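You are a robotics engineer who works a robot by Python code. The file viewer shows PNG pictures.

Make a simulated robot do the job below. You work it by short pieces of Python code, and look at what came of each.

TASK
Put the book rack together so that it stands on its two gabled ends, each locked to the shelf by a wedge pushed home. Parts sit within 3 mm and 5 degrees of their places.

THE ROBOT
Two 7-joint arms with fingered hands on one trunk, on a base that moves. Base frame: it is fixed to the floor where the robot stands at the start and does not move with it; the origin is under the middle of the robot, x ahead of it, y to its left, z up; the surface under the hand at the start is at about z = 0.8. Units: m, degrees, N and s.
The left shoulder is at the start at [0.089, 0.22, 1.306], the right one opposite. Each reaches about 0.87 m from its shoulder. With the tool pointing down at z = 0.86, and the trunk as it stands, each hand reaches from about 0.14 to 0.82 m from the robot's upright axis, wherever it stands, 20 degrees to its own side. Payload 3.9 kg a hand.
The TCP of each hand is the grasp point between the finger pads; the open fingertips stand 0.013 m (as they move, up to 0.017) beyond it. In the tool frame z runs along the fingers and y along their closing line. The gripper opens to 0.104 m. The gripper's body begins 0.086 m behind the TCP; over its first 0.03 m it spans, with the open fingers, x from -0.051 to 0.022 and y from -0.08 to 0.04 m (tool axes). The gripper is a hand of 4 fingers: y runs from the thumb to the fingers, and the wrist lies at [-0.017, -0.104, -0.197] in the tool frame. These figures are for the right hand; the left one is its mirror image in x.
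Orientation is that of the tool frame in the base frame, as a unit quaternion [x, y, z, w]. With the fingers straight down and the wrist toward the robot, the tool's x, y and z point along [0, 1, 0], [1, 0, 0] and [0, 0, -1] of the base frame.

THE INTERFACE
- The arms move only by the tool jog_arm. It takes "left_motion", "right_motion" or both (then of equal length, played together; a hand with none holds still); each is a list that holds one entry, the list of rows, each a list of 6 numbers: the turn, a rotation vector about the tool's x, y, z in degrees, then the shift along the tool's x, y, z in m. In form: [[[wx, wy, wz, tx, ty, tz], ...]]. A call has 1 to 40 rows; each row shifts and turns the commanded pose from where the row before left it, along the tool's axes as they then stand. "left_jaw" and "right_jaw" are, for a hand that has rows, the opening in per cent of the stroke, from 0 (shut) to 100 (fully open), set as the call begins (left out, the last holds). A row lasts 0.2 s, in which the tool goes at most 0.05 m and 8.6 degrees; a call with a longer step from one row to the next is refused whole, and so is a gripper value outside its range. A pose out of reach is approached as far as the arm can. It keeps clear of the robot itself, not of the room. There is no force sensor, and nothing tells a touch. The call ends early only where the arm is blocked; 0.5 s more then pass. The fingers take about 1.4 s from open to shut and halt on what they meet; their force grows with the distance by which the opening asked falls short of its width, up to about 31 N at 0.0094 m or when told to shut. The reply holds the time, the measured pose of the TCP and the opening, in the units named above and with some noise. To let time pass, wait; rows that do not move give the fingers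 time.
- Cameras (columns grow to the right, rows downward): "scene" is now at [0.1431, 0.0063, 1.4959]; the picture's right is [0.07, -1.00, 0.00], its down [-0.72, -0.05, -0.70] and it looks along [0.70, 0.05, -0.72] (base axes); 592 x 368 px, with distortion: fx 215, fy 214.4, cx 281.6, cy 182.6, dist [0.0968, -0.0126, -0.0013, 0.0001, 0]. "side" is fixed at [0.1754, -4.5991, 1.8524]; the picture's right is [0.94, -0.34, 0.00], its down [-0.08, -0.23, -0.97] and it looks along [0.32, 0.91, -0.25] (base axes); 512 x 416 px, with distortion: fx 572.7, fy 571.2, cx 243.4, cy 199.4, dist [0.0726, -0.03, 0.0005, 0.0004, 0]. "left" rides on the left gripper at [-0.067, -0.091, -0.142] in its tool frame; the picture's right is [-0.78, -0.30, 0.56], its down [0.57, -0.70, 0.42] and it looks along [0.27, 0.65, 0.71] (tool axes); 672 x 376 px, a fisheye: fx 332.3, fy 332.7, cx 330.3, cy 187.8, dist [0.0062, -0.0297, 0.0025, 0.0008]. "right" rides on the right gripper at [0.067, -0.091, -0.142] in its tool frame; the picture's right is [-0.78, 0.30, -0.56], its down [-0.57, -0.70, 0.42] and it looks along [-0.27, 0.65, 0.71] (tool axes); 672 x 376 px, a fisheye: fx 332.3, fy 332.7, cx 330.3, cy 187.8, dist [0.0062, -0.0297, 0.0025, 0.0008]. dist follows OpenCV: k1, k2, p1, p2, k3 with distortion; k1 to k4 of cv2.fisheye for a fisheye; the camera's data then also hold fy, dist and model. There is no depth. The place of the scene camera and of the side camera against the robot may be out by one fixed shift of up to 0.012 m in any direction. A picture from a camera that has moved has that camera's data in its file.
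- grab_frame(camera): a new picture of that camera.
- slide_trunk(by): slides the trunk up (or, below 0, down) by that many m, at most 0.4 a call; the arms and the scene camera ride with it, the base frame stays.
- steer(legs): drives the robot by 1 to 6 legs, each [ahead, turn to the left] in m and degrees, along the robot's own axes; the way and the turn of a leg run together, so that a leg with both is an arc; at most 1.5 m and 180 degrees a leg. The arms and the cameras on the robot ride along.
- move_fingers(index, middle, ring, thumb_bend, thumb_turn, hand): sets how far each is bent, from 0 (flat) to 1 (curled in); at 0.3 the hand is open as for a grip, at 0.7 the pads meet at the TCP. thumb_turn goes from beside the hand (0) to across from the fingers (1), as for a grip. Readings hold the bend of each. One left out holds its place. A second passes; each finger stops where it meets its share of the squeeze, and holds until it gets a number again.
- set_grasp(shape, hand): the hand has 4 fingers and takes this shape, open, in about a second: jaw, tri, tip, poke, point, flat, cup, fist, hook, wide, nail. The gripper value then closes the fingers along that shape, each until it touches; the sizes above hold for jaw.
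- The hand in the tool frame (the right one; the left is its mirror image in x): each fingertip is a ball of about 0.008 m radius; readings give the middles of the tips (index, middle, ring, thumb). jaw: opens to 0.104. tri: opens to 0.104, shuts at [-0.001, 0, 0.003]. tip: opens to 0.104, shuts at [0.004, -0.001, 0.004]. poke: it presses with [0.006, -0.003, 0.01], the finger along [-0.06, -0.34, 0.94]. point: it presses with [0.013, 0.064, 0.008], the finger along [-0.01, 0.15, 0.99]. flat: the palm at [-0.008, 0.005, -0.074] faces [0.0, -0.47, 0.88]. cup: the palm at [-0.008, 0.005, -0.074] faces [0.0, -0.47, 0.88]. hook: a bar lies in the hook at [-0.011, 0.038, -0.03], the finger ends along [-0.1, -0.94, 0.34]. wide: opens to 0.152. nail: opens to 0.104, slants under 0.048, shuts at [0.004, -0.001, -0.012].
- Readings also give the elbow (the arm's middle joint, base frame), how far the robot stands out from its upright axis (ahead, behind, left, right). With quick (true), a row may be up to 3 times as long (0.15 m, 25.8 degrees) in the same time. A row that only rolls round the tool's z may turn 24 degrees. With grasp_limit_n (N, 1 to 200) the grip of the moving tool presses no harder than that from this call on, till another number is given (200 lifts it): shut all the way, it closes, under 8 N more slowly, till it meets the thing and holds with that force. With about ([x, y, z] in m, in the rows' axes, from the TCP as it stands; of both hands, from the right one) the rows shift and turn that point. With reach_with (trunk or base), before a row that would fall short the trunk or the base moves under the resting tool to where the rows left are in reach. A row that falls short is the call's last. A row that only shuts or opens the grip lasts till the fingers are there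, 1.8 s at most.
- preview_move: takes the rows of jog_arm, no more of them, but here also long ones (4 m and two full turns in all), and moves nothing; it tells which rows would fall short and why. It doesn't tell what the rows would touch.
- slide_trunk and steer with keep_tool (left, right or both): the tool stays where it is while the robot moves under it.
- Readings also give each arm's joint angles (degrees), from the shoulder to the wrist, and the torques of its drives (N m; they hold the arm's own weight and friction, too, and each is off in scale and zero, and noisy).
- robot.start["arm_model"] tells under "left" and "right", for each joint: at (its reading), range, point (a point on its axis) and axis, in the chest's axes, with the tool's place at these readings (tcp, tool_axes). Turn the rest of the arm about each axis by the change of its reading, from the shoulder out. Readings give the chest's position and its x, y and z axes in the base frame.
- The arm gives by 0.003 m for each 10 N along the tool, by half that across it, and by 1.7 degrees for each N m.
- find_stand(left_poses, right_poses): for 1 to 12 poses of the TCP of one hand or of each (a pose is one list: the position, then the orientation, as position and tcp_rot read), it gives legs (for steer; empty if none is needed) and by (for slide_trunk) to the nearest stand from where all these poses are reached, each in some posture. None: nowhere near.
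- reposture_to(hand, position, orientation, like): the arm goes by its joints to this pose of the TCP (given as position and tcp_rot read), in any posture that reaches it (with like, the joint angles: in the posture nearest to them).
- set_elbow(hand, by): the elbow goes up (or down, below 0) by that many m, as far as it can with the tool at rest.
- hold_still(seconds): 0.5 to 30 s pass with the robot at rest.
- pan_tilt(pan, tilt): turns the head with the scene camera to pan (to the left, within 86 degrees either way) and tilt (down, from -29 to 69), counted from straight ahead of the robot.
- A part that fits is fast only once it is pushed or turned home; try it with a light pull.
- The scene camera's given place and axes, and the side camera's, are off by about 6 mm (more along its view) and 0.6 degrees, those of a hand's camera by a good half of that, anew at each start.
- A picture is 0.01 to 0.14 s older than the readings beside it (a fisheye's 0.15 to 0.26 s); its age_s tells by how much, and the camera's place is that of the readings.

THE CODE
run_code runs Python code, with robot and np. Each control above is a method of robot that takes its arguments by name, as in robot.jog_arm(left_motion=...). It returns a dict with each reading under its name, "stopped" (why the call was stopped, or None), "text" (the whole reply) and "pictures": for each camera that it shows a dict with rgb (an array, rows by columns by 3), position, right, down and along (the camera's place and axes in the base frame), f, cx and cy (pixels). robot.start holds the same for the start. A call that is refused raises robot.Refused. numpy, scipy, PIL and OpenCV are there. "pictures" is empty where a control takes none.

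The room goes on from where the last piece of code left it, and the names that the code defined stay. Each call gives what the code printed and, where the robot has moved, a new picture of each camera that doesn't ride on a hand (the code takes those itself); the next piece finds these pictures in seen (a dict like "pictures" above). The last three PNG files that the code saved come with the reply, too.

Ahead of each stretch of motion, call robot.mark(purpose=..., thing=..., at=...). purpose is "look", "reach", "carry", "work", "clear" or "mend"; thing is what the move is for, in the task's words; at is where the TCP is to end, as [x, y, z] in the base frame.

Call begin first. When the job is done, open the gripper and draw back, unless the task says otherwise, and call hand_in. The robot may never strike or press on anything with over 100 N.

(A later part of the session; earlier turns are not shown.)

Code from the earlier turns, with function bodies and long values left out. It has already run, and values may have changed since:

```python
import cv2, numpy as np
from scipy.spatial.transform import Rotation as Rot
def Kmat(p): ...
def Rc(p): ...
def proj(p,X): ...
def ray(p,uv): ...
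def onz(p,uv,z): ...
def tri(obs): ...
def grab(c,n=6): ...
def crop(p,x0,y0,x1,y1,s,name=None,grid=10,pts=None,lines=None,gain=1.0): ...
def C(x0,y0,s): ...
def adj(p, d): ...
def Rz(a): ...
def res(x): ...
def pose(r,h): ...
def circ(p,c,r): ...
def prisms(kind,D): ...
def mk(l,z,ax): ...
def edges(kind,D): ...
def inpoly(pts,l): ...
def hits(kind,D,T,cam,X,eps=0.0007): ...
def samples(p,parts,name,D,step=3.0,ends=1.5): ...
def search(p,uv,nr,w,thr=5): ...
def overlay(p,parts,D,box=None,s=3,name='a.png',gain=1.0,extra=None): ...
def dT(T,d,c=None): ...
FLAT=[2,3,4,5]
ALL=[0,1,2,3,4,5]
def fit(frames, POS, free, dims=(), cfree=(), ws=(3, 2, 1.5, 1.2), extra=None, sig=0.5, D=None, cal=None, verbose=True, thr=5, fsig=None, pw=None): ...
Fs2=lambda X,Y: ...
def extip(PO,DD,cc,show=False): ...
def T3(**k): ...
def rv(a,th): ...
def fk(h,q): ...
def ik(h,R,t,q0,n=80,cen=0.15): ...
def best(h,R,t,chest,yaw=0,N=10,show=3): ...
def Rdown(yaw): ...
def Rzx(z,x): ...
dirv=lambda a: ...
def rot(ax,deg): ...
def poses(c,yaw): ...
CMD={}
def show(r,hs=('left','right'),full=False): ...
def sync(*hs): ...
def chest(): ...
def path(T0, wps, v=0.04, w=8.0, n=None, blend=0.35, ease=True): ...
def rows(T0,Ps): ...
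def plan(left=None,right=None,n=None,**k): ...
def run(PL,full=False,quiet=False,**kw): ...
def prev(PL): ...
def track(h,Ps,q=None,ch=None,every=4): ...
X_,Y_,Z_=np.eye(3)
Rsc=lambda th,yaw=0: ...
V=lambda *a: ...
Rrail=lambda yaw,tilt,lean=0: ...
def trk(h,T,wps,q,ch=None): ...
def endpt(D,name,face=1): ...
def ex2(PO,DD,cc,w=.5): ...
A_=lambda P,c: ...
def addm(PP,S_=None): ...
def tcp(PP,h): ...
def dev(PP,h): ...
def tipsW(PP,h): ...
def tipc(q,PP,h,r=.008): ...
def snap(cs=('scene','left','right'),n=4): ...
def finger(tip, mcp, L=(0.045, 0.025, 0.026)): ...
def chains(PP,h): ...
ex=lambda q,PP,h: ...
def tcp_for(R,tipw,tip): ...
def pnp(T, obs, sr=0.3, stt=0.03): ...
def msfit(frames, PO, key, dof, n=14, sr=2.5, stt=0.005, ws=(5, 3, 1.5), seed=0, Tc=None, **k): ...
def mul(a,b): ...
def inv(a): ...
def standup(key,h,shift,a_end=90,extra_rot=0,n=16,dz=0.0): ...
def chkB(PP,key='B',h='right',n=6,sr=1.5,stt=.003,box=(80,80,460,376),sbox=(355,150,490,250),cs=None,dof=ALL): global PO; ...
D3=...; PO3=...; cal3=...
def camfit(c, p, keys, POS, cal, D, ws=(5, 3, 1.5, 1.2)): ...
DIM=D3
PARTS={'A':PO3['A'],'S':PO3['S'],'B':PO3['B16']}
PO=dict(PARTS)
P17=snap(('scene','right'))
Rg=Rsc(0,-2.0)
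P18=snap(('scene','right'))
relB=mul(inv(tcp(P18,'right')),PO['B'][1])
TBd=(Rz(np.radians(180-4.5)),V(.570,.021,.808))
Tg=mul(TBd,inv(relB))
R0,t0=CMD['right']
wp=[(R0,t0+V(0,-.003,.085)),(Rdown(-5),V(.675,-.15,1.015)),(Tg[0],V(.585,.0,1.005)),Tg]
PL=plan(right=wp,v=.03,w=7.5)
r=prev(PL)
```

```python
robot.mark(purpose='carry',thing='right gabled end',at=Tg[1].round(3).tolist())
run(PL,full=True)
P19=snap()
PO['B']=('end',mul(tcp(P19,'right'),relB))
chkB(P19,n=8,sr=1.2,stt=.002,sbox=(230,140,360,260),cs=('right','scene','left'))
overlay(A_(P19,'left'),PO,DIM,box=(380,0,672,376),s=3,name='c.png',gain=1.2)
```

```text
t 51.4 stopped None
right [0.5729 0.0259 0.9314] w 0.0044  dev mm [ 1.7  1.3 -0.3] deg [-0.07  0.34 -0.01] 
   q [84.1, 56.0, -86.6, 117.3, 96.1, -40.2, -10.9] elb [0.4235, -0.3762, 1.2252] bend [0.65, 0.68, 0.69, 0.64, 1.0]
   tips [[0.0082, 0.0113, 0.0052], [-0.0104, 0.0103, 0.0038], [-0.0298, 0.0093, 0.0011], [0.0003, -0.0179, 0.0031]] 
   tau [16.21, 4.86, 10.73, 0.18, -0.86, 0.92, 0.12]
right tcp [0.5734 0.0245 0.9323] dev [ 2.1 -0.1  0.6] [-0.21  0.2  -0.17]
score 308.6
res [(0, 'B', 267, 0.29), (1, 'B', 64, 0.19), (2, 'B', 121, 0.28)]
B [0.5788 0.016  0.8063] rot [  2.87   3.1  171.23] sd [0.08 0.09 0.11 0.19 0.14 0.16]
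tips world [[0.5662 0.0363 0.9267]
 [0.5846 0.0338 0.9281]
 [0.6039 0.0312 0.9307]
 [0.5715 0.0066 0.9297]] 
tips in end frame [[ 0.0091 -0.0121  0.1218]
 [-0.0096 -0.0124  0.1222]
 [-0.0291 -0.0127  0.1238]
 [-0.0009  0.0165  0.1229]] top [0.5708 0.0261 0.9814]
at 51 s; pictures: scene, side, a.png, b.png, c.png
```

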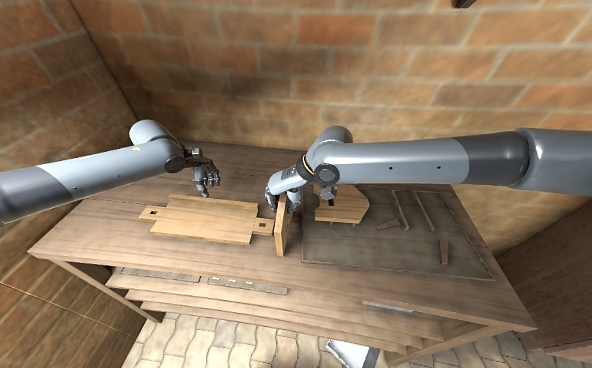

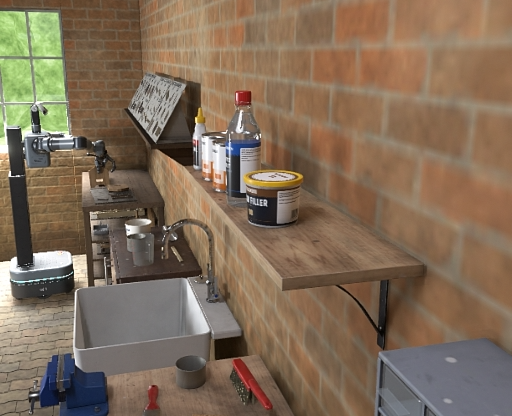

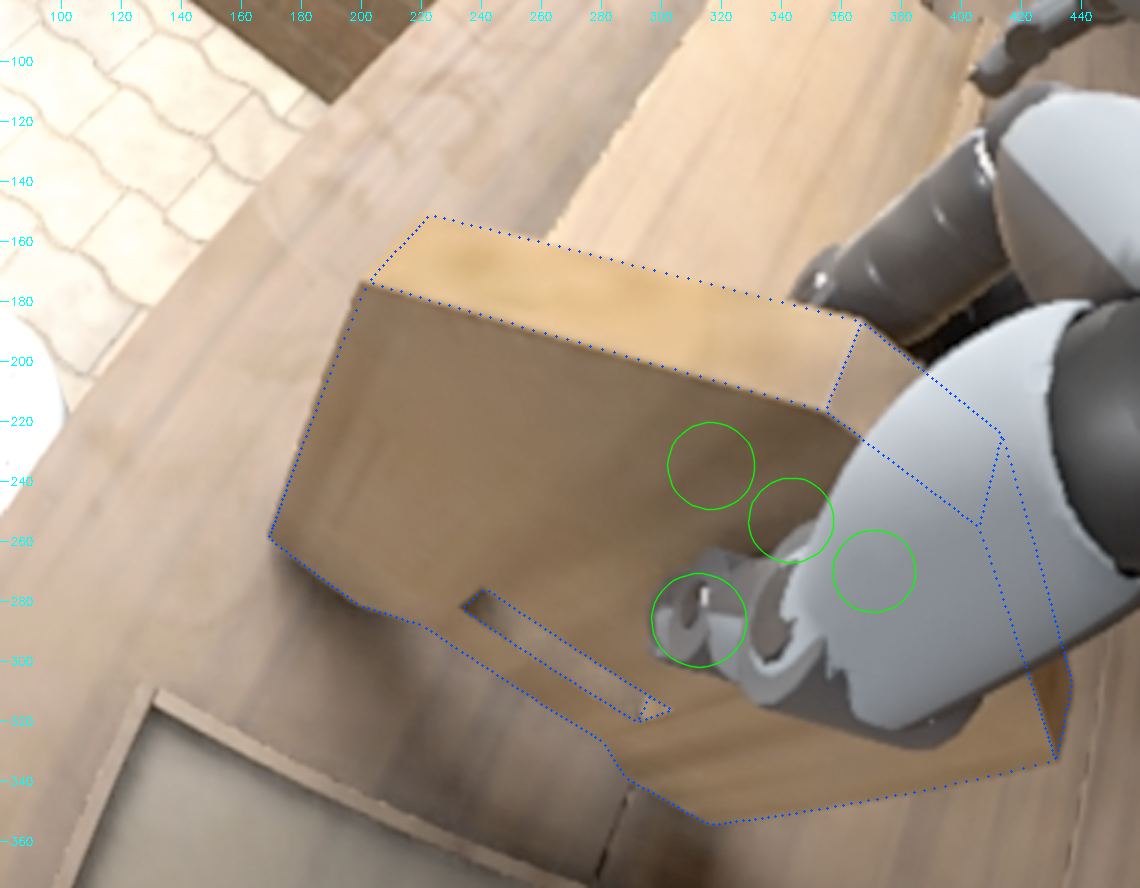

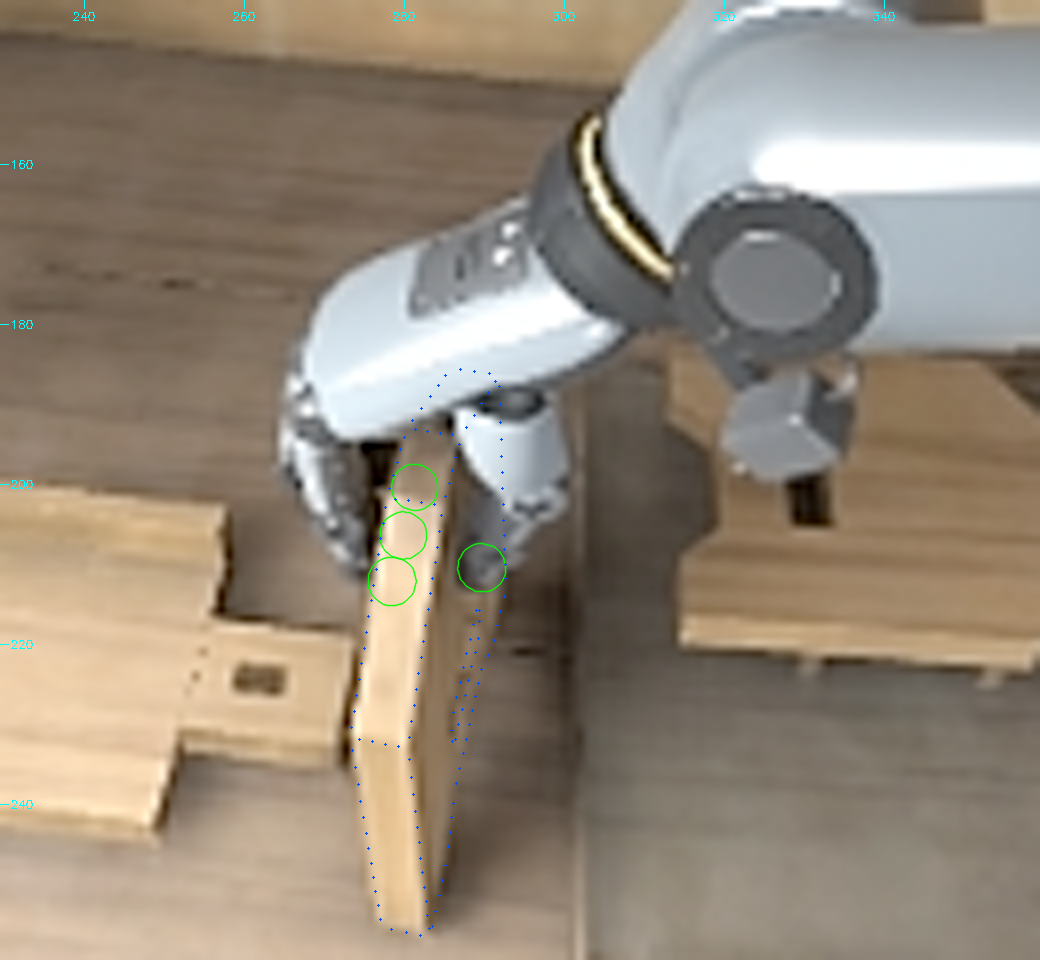

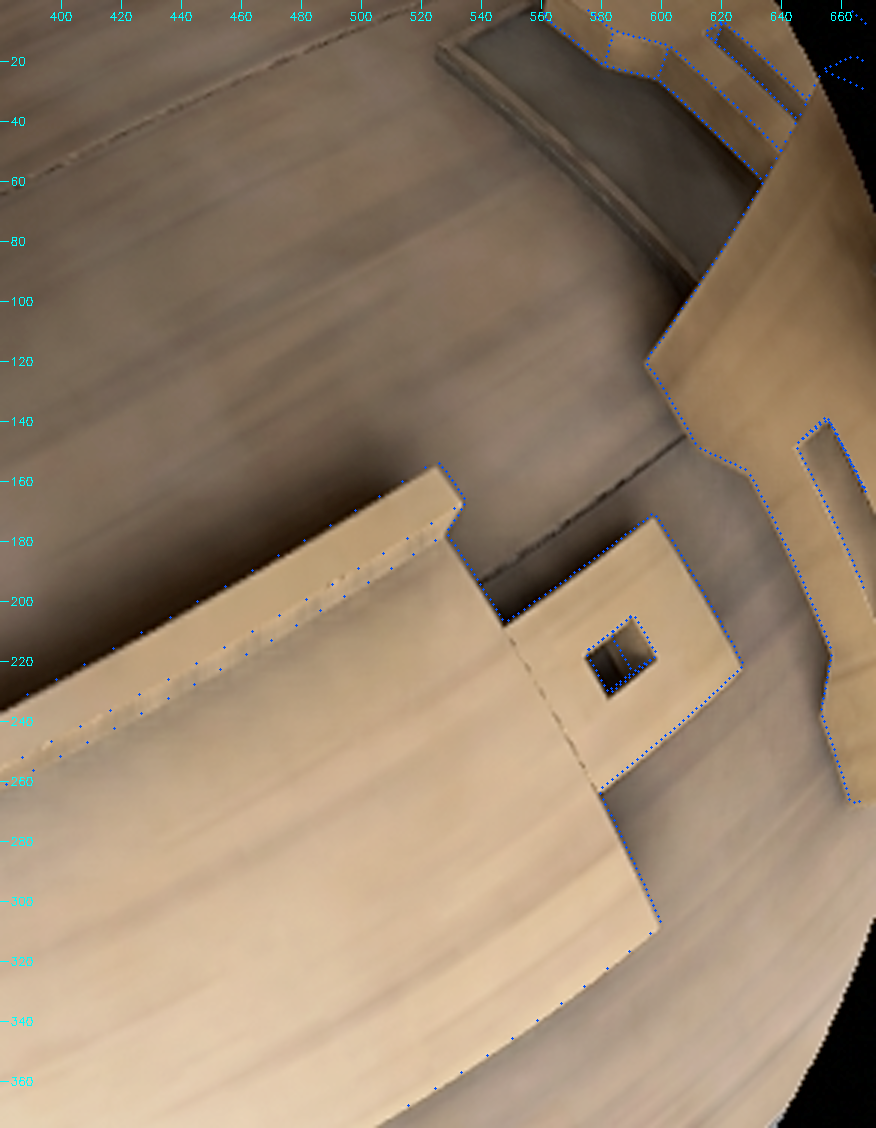

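```python
def moveobj(h,Tcur,Tdes): return mul(mul(Tdes,inv(Tcur)),CMD[h])
TBd=(Rz(np.radians(180-4.5)),V(.574,.021,.7985))
Tr=moveobj('right',PO['B'][1],TBd); print(Tr[1])
POl,_,_=fit([('left',P19['left'],['S'])],PO,{'S':FLAT},ws=(2,1.2))
RS,tS=POl['S'][1]; yawS=np.degrees(np.arctan2(RS[1,0],RS[0,0]))
Rl=Rrail(yawS,14,-15)
thumb=RS@V(DIM['SW']/2-DIM['rt']-.0055,-.035,DIM['T']+.0105)+tS
Tl=(Rl,tcp_for(Rl,thumb,V(0,-.0157,.0035))); print(Tl[1],thumb); dev(P19,'left')
Tl=(Rl,Tl[1]-V(.001,.001,.001))
robot.mark(purpose='reach',thing='shelf',at=Tl[1].round(3).tolist())
PL=plan(left=[(Rl,Tl[1]+V(0,.003,.03)),Tl],right=[(Tr[0],Tr[1]+V(0,0,.004)),Tr],v=.012)
run(PL,full=True,left_jaw=32)
P20=snap(); dev(P20,'left'); print((tipsW(P20,'left')-tS)@RS)
PO['B']=('end',TBd)
chkB(P20,n=6,sr=1.0,stt=.0015,sbox=(170,140,330,260),cs=('right','scene','left'))
q=A_(P20,'left');overlay(q,PO,DIM,box=(250,0,672,376),s=3,name='c.png',gain=1.2,extra=tipc(q,P20,'left'))
```

```text
[0.5721 0.0222 0.9243]
res [(0, 'S', 236, 0.11)]
S [0.6097 0.268  0.7994] rot [ 0.    0.   -4.43] sd [0.04 0.11 0.15 0.24]
[0.6706 0.2291 0.8265] [0.6546 0.2294 0.8271]
left tcp [0.6721 0.2617 0.8915] dev [1.1 1.7 1.5] [0.08 0.08 0.13]
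t 53.5 stopped None
left [0.671  0.2271 0.8271] w 0.0335  dev mm [ 1.4 -1.   1.6] deg [ 0.21 -0.14  0.1 ] 
   q [41.3, 68.4, -58.9, 104.5, 65.2, -49.9, 49.6] elb [0.3218, 0.4607, 1.1177] bend [0.57, 0.57, 0.57, 0.57, 1.0]
   tips [[-0.0088, 0.0243, 0.0043], [0.0114, 0.0242, 0.0039], [0.0324, 0.025, 0.0001], [-0.0002, -0.026, 0.003]] 
   tau [13.19, 8.01, 8.6, 2.62, -0.92, 0.52, -0.29]
right [0.5727 0.0225 0.9236] w 0.0043  dev mm [ 0.6  0.3 -0.7] deg [-0.19 -0.07  0.08] 
   q [80.1, 55.5, -82.6, 113.4, 105.6, -42.3, -23.9] elb [0.4225, -0.3788, 1.2096] bend [0.66, 0.68, 0.69, 0.64, 1.0]
   tips [[0.0082, 0.0113, 0.0052], [-0.0104, 0.0103, 0.0038], [-0.0302, 0.0092, -0.0005], [0.0003, -0.0179, 0.0031]] 
   tau [16.05, 4.68, 10.75, 0.33, -0.42, 0.71, 0.09]
left tcp [0.6711 0.2276 0.8261] dev [ 1.5 -0.5  0.6] [ 0.12 -0.11  0.12]
[[ 0.0875 -0.0451  0.019 ]
 [ 0.0862 -0.0255  0.0144]
 [ 0.0865 -0.0042  0.0125]
 [ 0.0384 -0.0366  0.0302]]
right tcp [0.5718 0.0217 0.9248] dev [-0.3 -0.5  0.5] [-0.24 -0.12  0.26]
score 301.3
res [(0, 'B', 302, 0.18), (1, 'B', 63, 0.26), (2, 'B', 39, 0.55)]
B [0.5713 0.0197 0.7997] rot [ -0.02   0.18 176.14] sd [0.08 0.08 0.09 0.17 0.12 0.17]
tips world [[0.5633 0.0331 0.9203]
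 [0.582  0.0321 0.9207]
 [0.602  0.0308 0.924 ]
 [0.5712 0.0039 0.9214]] 
tips in end frame [[ 0.0085 -0.0129  0.1206]
 [-0.0102 -0.0131  0.121 ]
 [-0.0302 -0.0132  0.1243]
 [-0.0014  0.0157  0.1217]] top [0.5708 0.0197 0.9752]
at 54 s; pictures: scene, side, a.png, b.png, c.png
```

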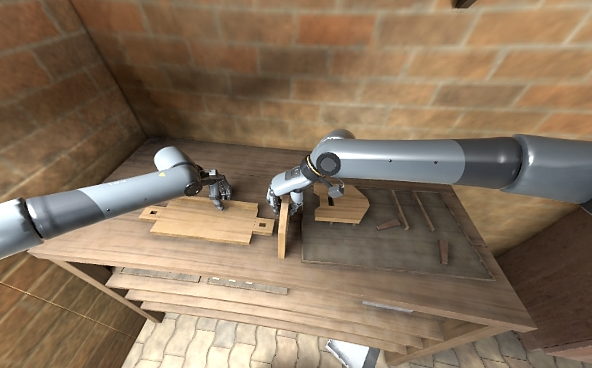

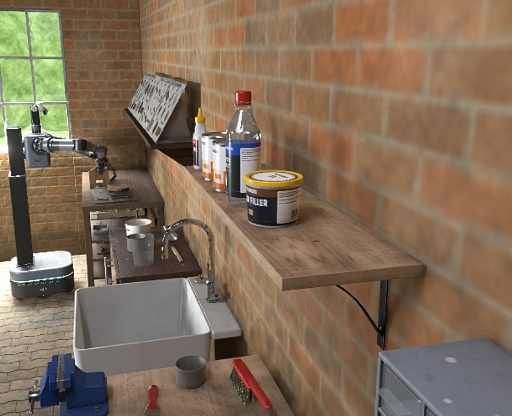

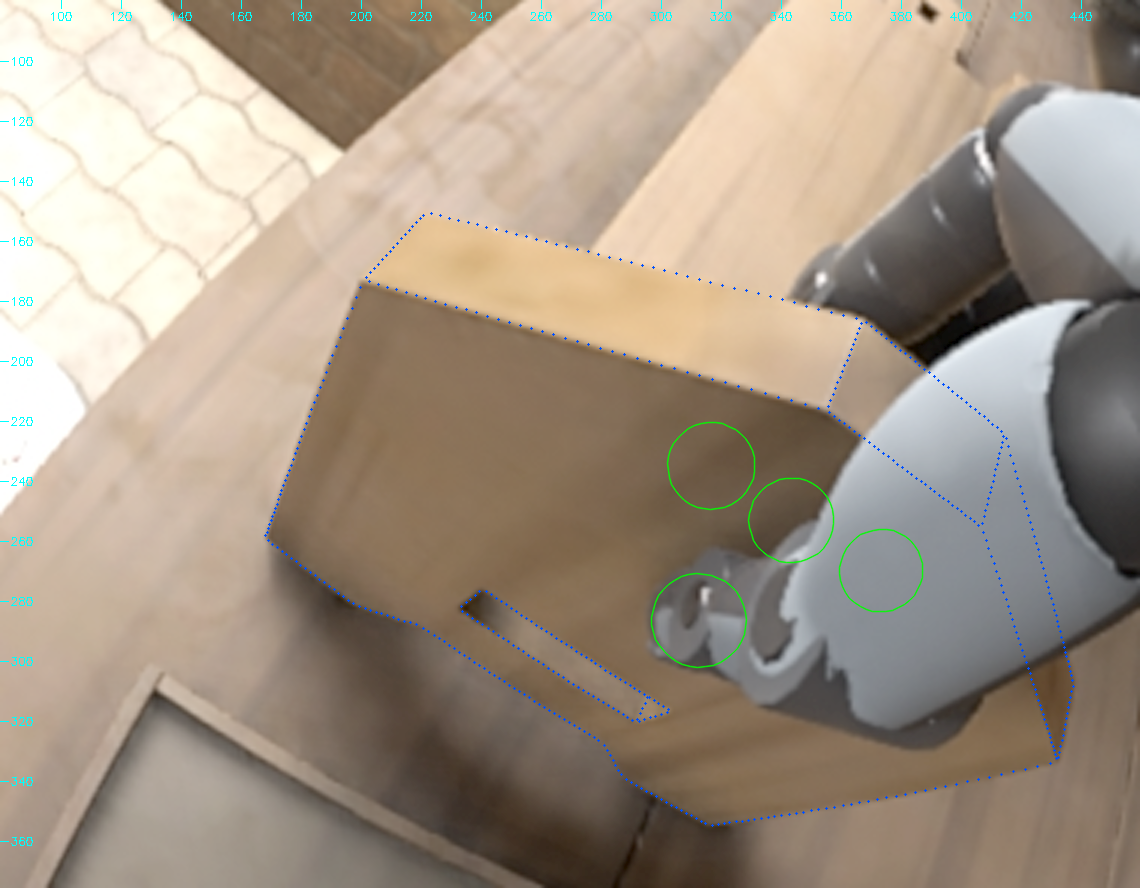

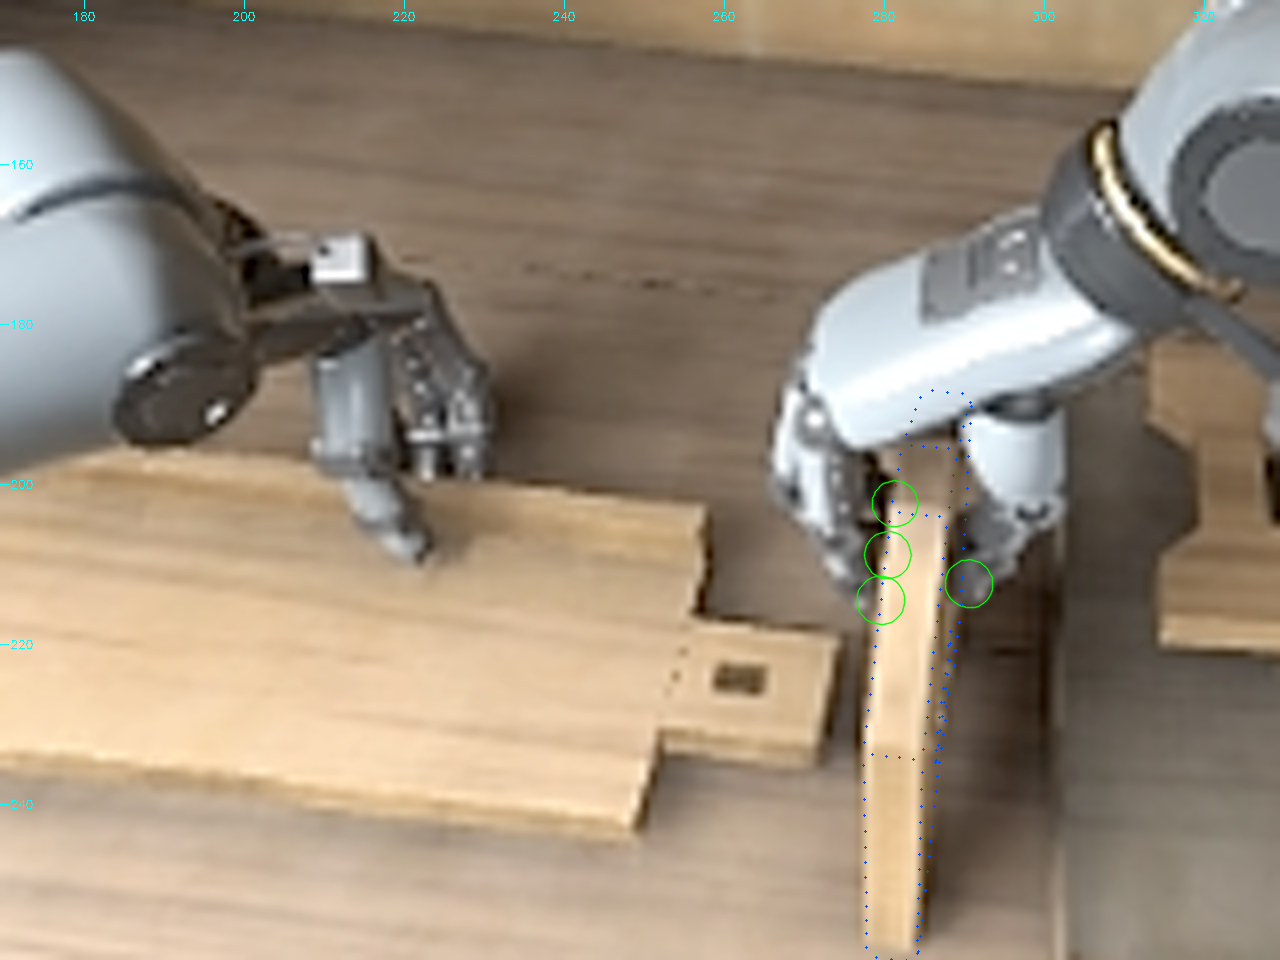

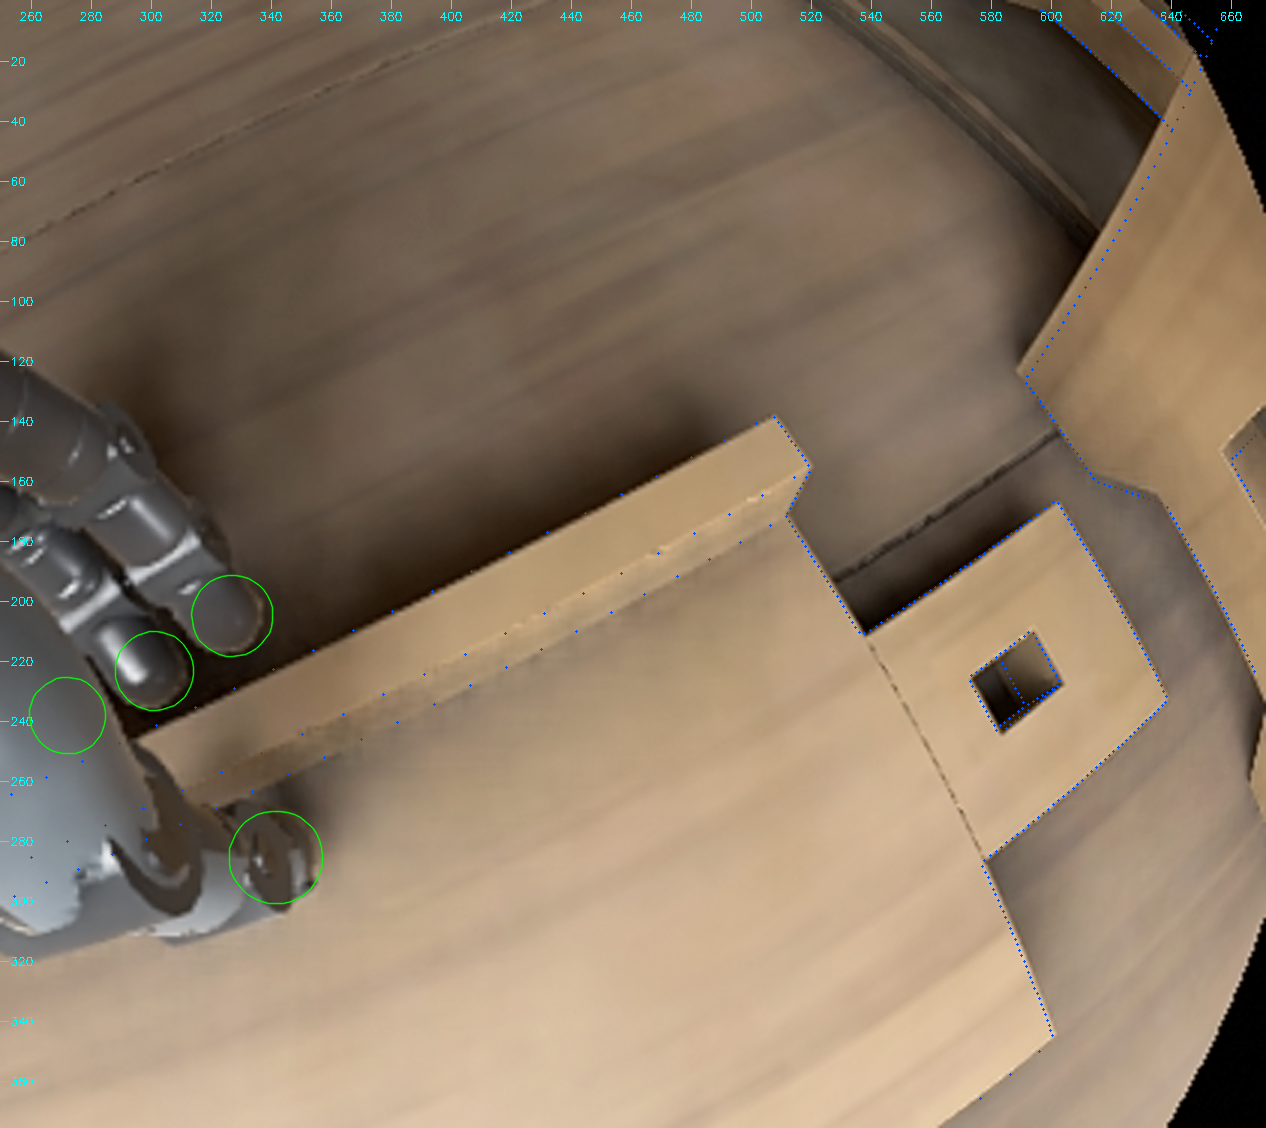

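```python
r=robot.jog_arm(left_motion=[[[0]*6]],left_jaw=0); show(r,['left'],True)
P21=snap(('left',)); dev(P21,'left')
PO,_,_=fit([('left',P21['left'],['S'])],PO,{'S':ALL},ws=(6,4,2,1.2))
RS,tS=PO['S'][1]; print((tipsW(P21,'left')-tS)@RS)
Lh=DIM['L']/2+DIM['tl']
piv=RS@V(0,Lh,0)+tS; ax=RS[:,0]
G=rot(ax,-3.0); Tn=(G@CMD['left'][0],piv+G@(CMD['left'][1]-piv))
robot.mark(purpose='carry',thing='shelf',at=[.65,.2,.855])
run(plan(left=[Tn],v=.005,w=1),full=True)
P22=snap(); 
PO['S']=('shelf',(G@RS,piv+G@(tS-piv)))
def chkS(PP,h='left',n=6,sr=1.5,stt=.002,box=(250,0,672,376),sbox=(130,140,330,260),cs=None,keys=None):
    global PO
    dev(PP,h)
    PO=msfit([(c,PP[c],['S']) for c in (cs or (h,'scene'))],PO,'S',ALL,n=n,sr=sr,stt=stt,Tc=tcp(PP,h)[1])
    R,t=PO['S'][1]; print('tips in shelf frame',(tipsW(PP,h)-t)@R)
    print('tenon corners z',[round((R@V(a*.025,b*Lh,0)+t)[2],4) for b in(-1,1) for a in(-1,1)],'front edge z',[round((R@V(-.0657,b*.15,0)+t)[2],4) for b in(-1,1)])
    pr={k:PO[k] for k in (keys or PO)}
    q=A_(PP,h);overlay(q,pr,DIM,box=box,s=3,name='a.png',gain=1.2,extra=tipc(q,PP,h))
    q=A_(PP,'scene'); overlay(q,pr,DIM,box=sbox,s=7,name='b.png',gain=1.1)
chkS(P22,sr=2.5)
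```

```text
t 55.6 stopped None
left [0.6712 0.2271 0.8275] w 0.0034  dev mm [ 1.6 -1.   2. ] deg [ 0.18 -0.48 -0.02] 
   q [41.2, 68.5, -58.8, 104.7, 65.1, -49.6, 49.5] elb [0.3182, 0.4641, 1.1155] bend [0.71, 0.7, 0.7, 0.63, 1.0]
   tips [[-0.007, 0.0046, 0.0027], [0.011, 0.0061, 0.0039], [0.0299, 0.0071, 0.0008], [0.0014, -0.0168, 0.0032]] 
   tau [12.32, 8.39, 7.6, 2.63, -0.93, 0.24, -0.14]
left tcp [0.6716 0.2283 0.8259] dev [1.9 0.2 0.4] [ 0.09 -0.46 -0.14]
res [(0, 'S', 259, 0.13)]
S [0.6101 0.2669 0.7991] rot [-0.03 -0.12 -4.54] sd [0.1  0.22 0.04 0.12 0.16 0.22]
[[ 0.0686 -0.0411  0.0248]
 [ 0.0687 -0.024   0.0189]
 [ 0.0693 -0.0049  0.0169]
 [ 0.0472 -0.0331  0.0273]]
t 57.7 stopped None
left [0.6708 0.2304 0.8392] w 0.0029  dev mm [1.1 0.6 0.9] deg [ 0.17 -0.18  0.31] 
   q [40.9, 70.1, -56.9, 105.2, 70.1, -48.9, 47.4] elb [0.3127, 0.4679, 1.1216] bend [0.71, 0.7, 0.7, 0.63, 1.0]
   tips [[-0.007, 0.0046, 0.0027], [0.011, 0.0061, 0.0039], [0.0298, 0.0063, 0.0005], [0.0004, -0.0165, 0.0029]] 
   tau [16.03, 8.74, 10.13, 3.17, -0.98, 0.78, -0.03]
left tcp [0.6717 0.2293 0.8393] dev [ 2.  -0.5  0.9] [ 0.07 -0.21  0.21]
score 402.2
res [(0, 'S', 263, 0.17), (1, 'S', 221, 0.18)]
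S [0.6094 0.2647 0.8094] rot [-2.67 -1.05 -2.74] sd [0.09 0.21 0.04 0.12 0.16 0.21]
tips in shelf frame [[ 0.0685 -0.0412  0.0252]
 [ 0.0688 -0.0242  0.0191]
 [ 0.0691 -0.0051  0.0175]
 [ 0.0477 -0.0336  0.0286]]
tenon corners z [np.float64(0.8188), np.float64(0.8197), np.float64(0.7991), np.float64(0.8)] front edge z [np.float64(0.8152), np.float64(0.8012)]
at 58 s; pictures: scene, side, a.png, b.png
```

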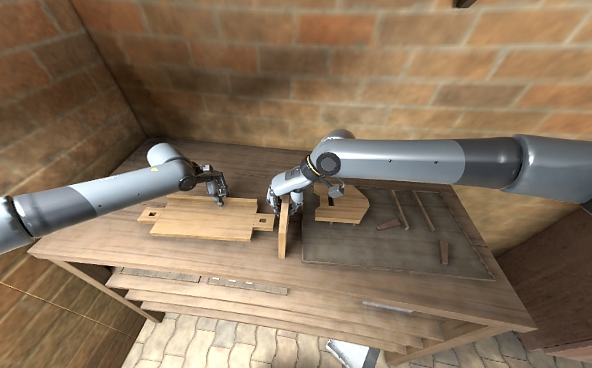

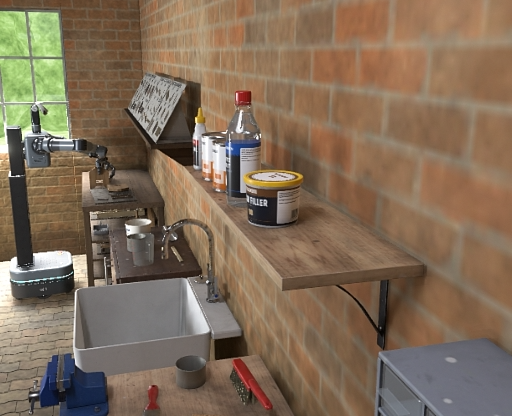

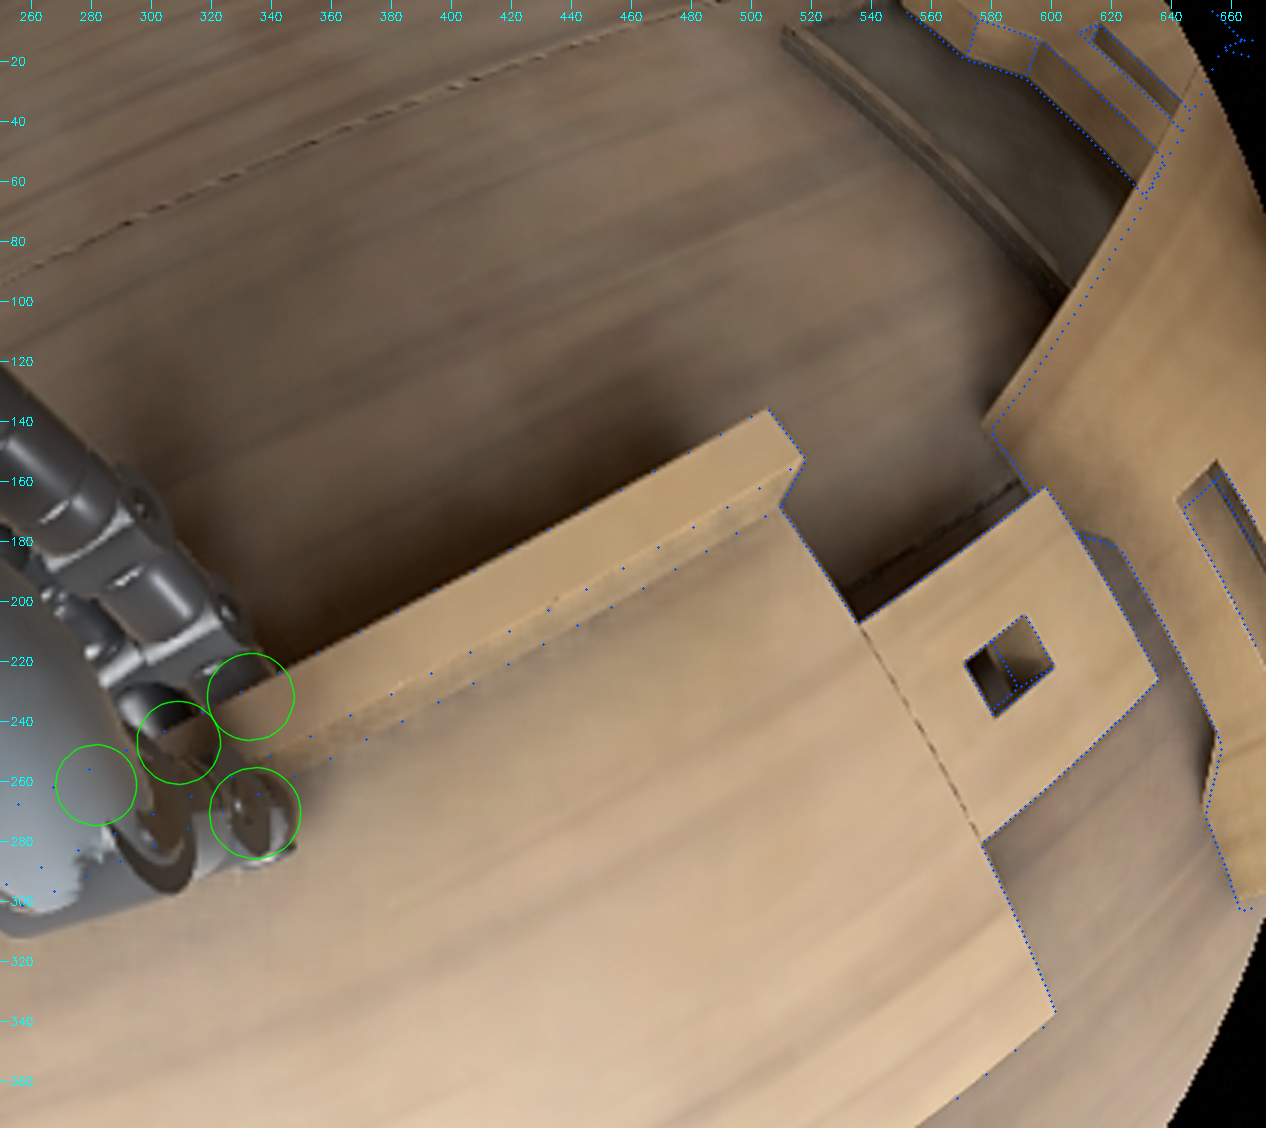

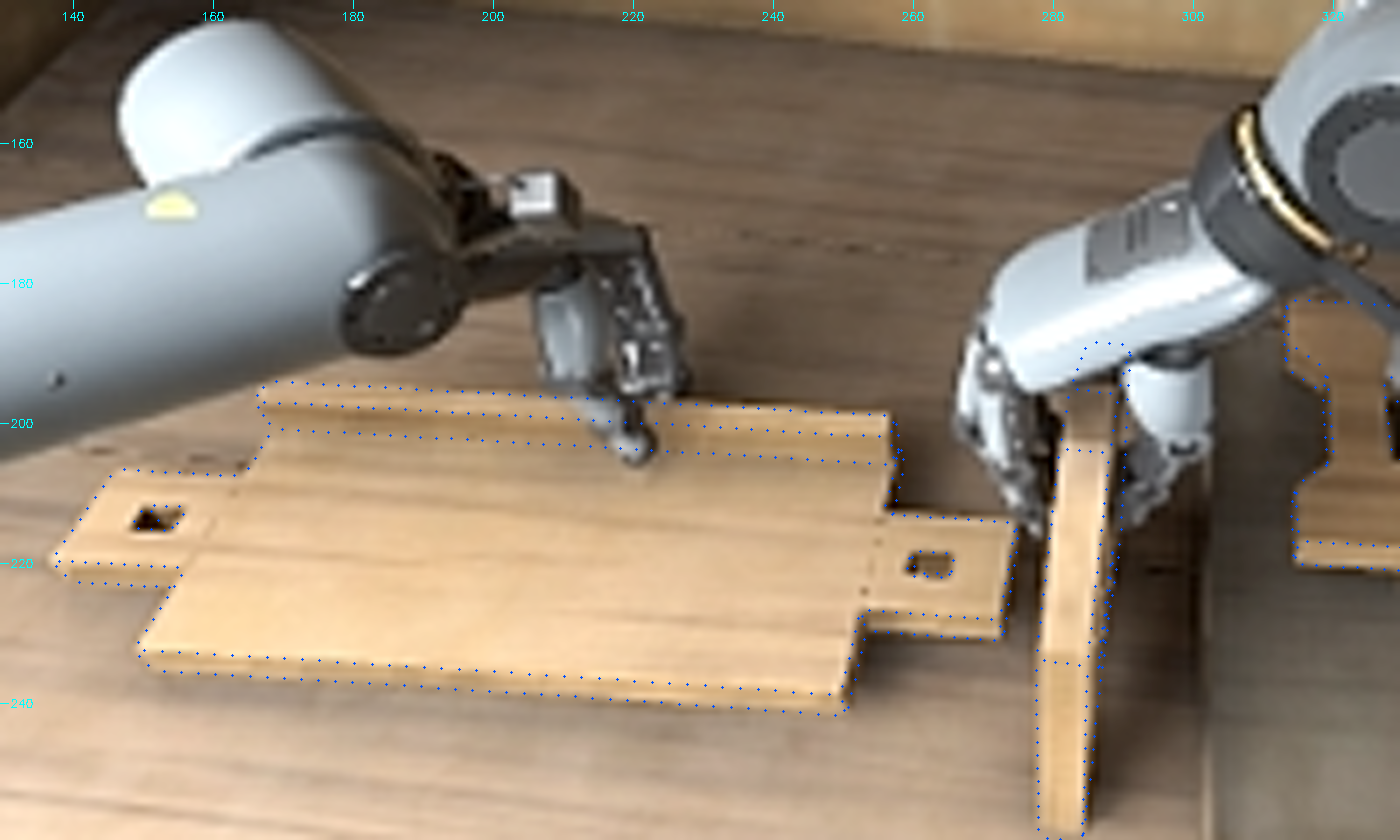

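```python
R,t=PO['B'][1]; PO['B']=('end',(R@Rz(np.pi),t))
PO,_,_=fit([('left',P22['left'],['B','S'])],PO,{'B':[2,3,4]},ws=(5,3,1.5,1.2))
def S_target(TB,gap,h,side=-1,dx=0,dyaw=0,pitch=None,roll=0):
    # shelf pose with the lower edge of the tenon tip at (dx,gap,h) from the end's inner face
    RB,tB=TB; yaw=np.arctan2(RB[1,0],RB[0,0])+np.radians(dyaw)
    P=RB@V(dx,-side*(DIM['ET']/2+gap),h)+tB
    ph=np.degrees(np.arcsin((P[2]-ZT)/(2*Lh))) if pitch is None else pitch
    R=Rz(yaw)@rot(X_,side*ph)@rot(Y_,roll); return R,P-R@V(0,side*Lh,0)
ZT=.7993
def rel(PO,E='B',side=-1):
    RB,tB=PO[E][1];RS,tS=PO['S'][1]
    c=np.array([(RS@V(a*DIM['tnw']/2,side*Lh,z)+tS-tB)@RB for z in(0,DIM['T']) for a in(-1,1)])
    print('tip: dx %.1f  gap(lo-,lo+,hi-,hi+)'%(c[:,0].mean()*1000),((-side*c[:,1]-DIM['ET']/2)*1000).round(1),'floor',((c[:2,2]-DIM['m0'])*1000).round(1),'roof',((DIM['m1']-c[2:,2])*1000).round(1),
      'rel rot',Rot.from_matrix(RB.T@RS).as_euler('xyz',degrees=True).round(2))
rel(PO)
TS=S_target(PO['B'][1],.006,DIM['m0']+.001)
Tl=moveobj('left',PO['S'][1],TS); print(Tl[1])
robot.mark(purpose='carry',thing='shelf',at=Tl[1].round(3).tolist())
run(plan(left=[(Tl[0],Tl[1]+V(0,.008,0)),Tl],v=.007,w=1.5),full=True)
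P23=snap(); PO['S']=('shelf',TS)
chkS(P23,sr=1.2,stt=.001)
def fitBS(PP,c='left',E='B',side=-1,dofE=(2,3,4),ws=(3,2,1.2),box=(520,60,672,300),s=6,name='c.png',gain=1.2,pw=None):
    global PO
    PO,_,_=fit([(c,PP[c],[E,'S'])],PO,{E:list(dofE),'S':ALL},ws=ws,pw=pw); rel(PO,E,side)
    overlay(A_(PP,c),{k:PO[k] for k in(E,'S')},DIM,box=box,s=s,name=name,gain=gain)
fitBS(P23)
```

```text
res [(0, 'B', 139, 0.22), (0, 'S', 261, 0.17)]
B [0.5746 0.0198 0.7997] rot [ 0.02 -0.18 -3.14] sd [0.25 0.13 0.15]
tip: dx 22.6  gap(lo-,lo+,hi-,hi+) [26.2 26.6 27.  27.4] floor [-25.8 -25.1] roof [27.5 26.7] rel rot [-2.69 -0.87  0.4 ]
[0.6475 0.211  0.8522]
t 59.8 stopped None
left [0.6475 0.212  0.853 ] w 0.0029  dev mm [0.  1.  0.8] deg [0.29 0.13 0.04] 
   q [40.4, 73.3, -55.7, 110.5, 74.2, -48.6, 48.8] elb [0.306, 0.4748, 1.1309] bend [0.71, 0.7, 0.7, 0.63, 1.0]
   tips [[-0.007, 0.0046, 0.0027], [0.011, 0.0061, 0.0039], [0.0305, 0.0066, 0.0016], [-0.0005, -0.0176, 0.0033]] 
   tau [14.64, 8.38, 10.13, 3.18, -0.97, 0.87, 0.01]
left tcp [0.649  0.2109 0.8538] dev [ 1.5 -0.1  1.5] [0.2  0.14 0.11]
score 387.2
res [(0, 'S', 260, 0.18), (1, 'S', 222, 0.25)]
S [0.5859 0.2445 0.8235] rot [-6.44  0.1  -2.76] sd [0.1  0.21 0.04 0.13 0.18 0.26]
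tips in shelf frame [[ 0.0685 -0.0414  0.0248]
 [ 0.069  -0.0243  0.0188]
 [ 0.0694 -0.0049  0.016 ]
 [ 0.0467 -0.0345  0.0285]]
tenon corners z [np.float64(0.8472), np.float64(0.8471), np.float64(0.7998), np.float64(0.7997)] front edge z [np.float64(0.8404), np.float64(0.8068)]
res [(0, 'B', 168, 0.29), (0, 'S', 259, 0.15)]
B [0.5741 0.0205 0.7997] rot [ 0.02 -0.18 -2.65] sd [0.23 0.13 0.15]
S [0.586  0.2443 0.823 ] rot [-6.52 -0.01 -2.76] sd [0.11 0.22 0.04 0.13 0.19 0.25]
tip: dx 1.3  gap(lo-,lo+,hi-,hi+) [5.2 5.1 7.2 7.1] floor [2.5 2.4] roof [-0.8 -0.7] rel rot [-6.54  0.18 -0.11]
at 60 s; pictures: scene, side, a.png, b.png, c.png
```

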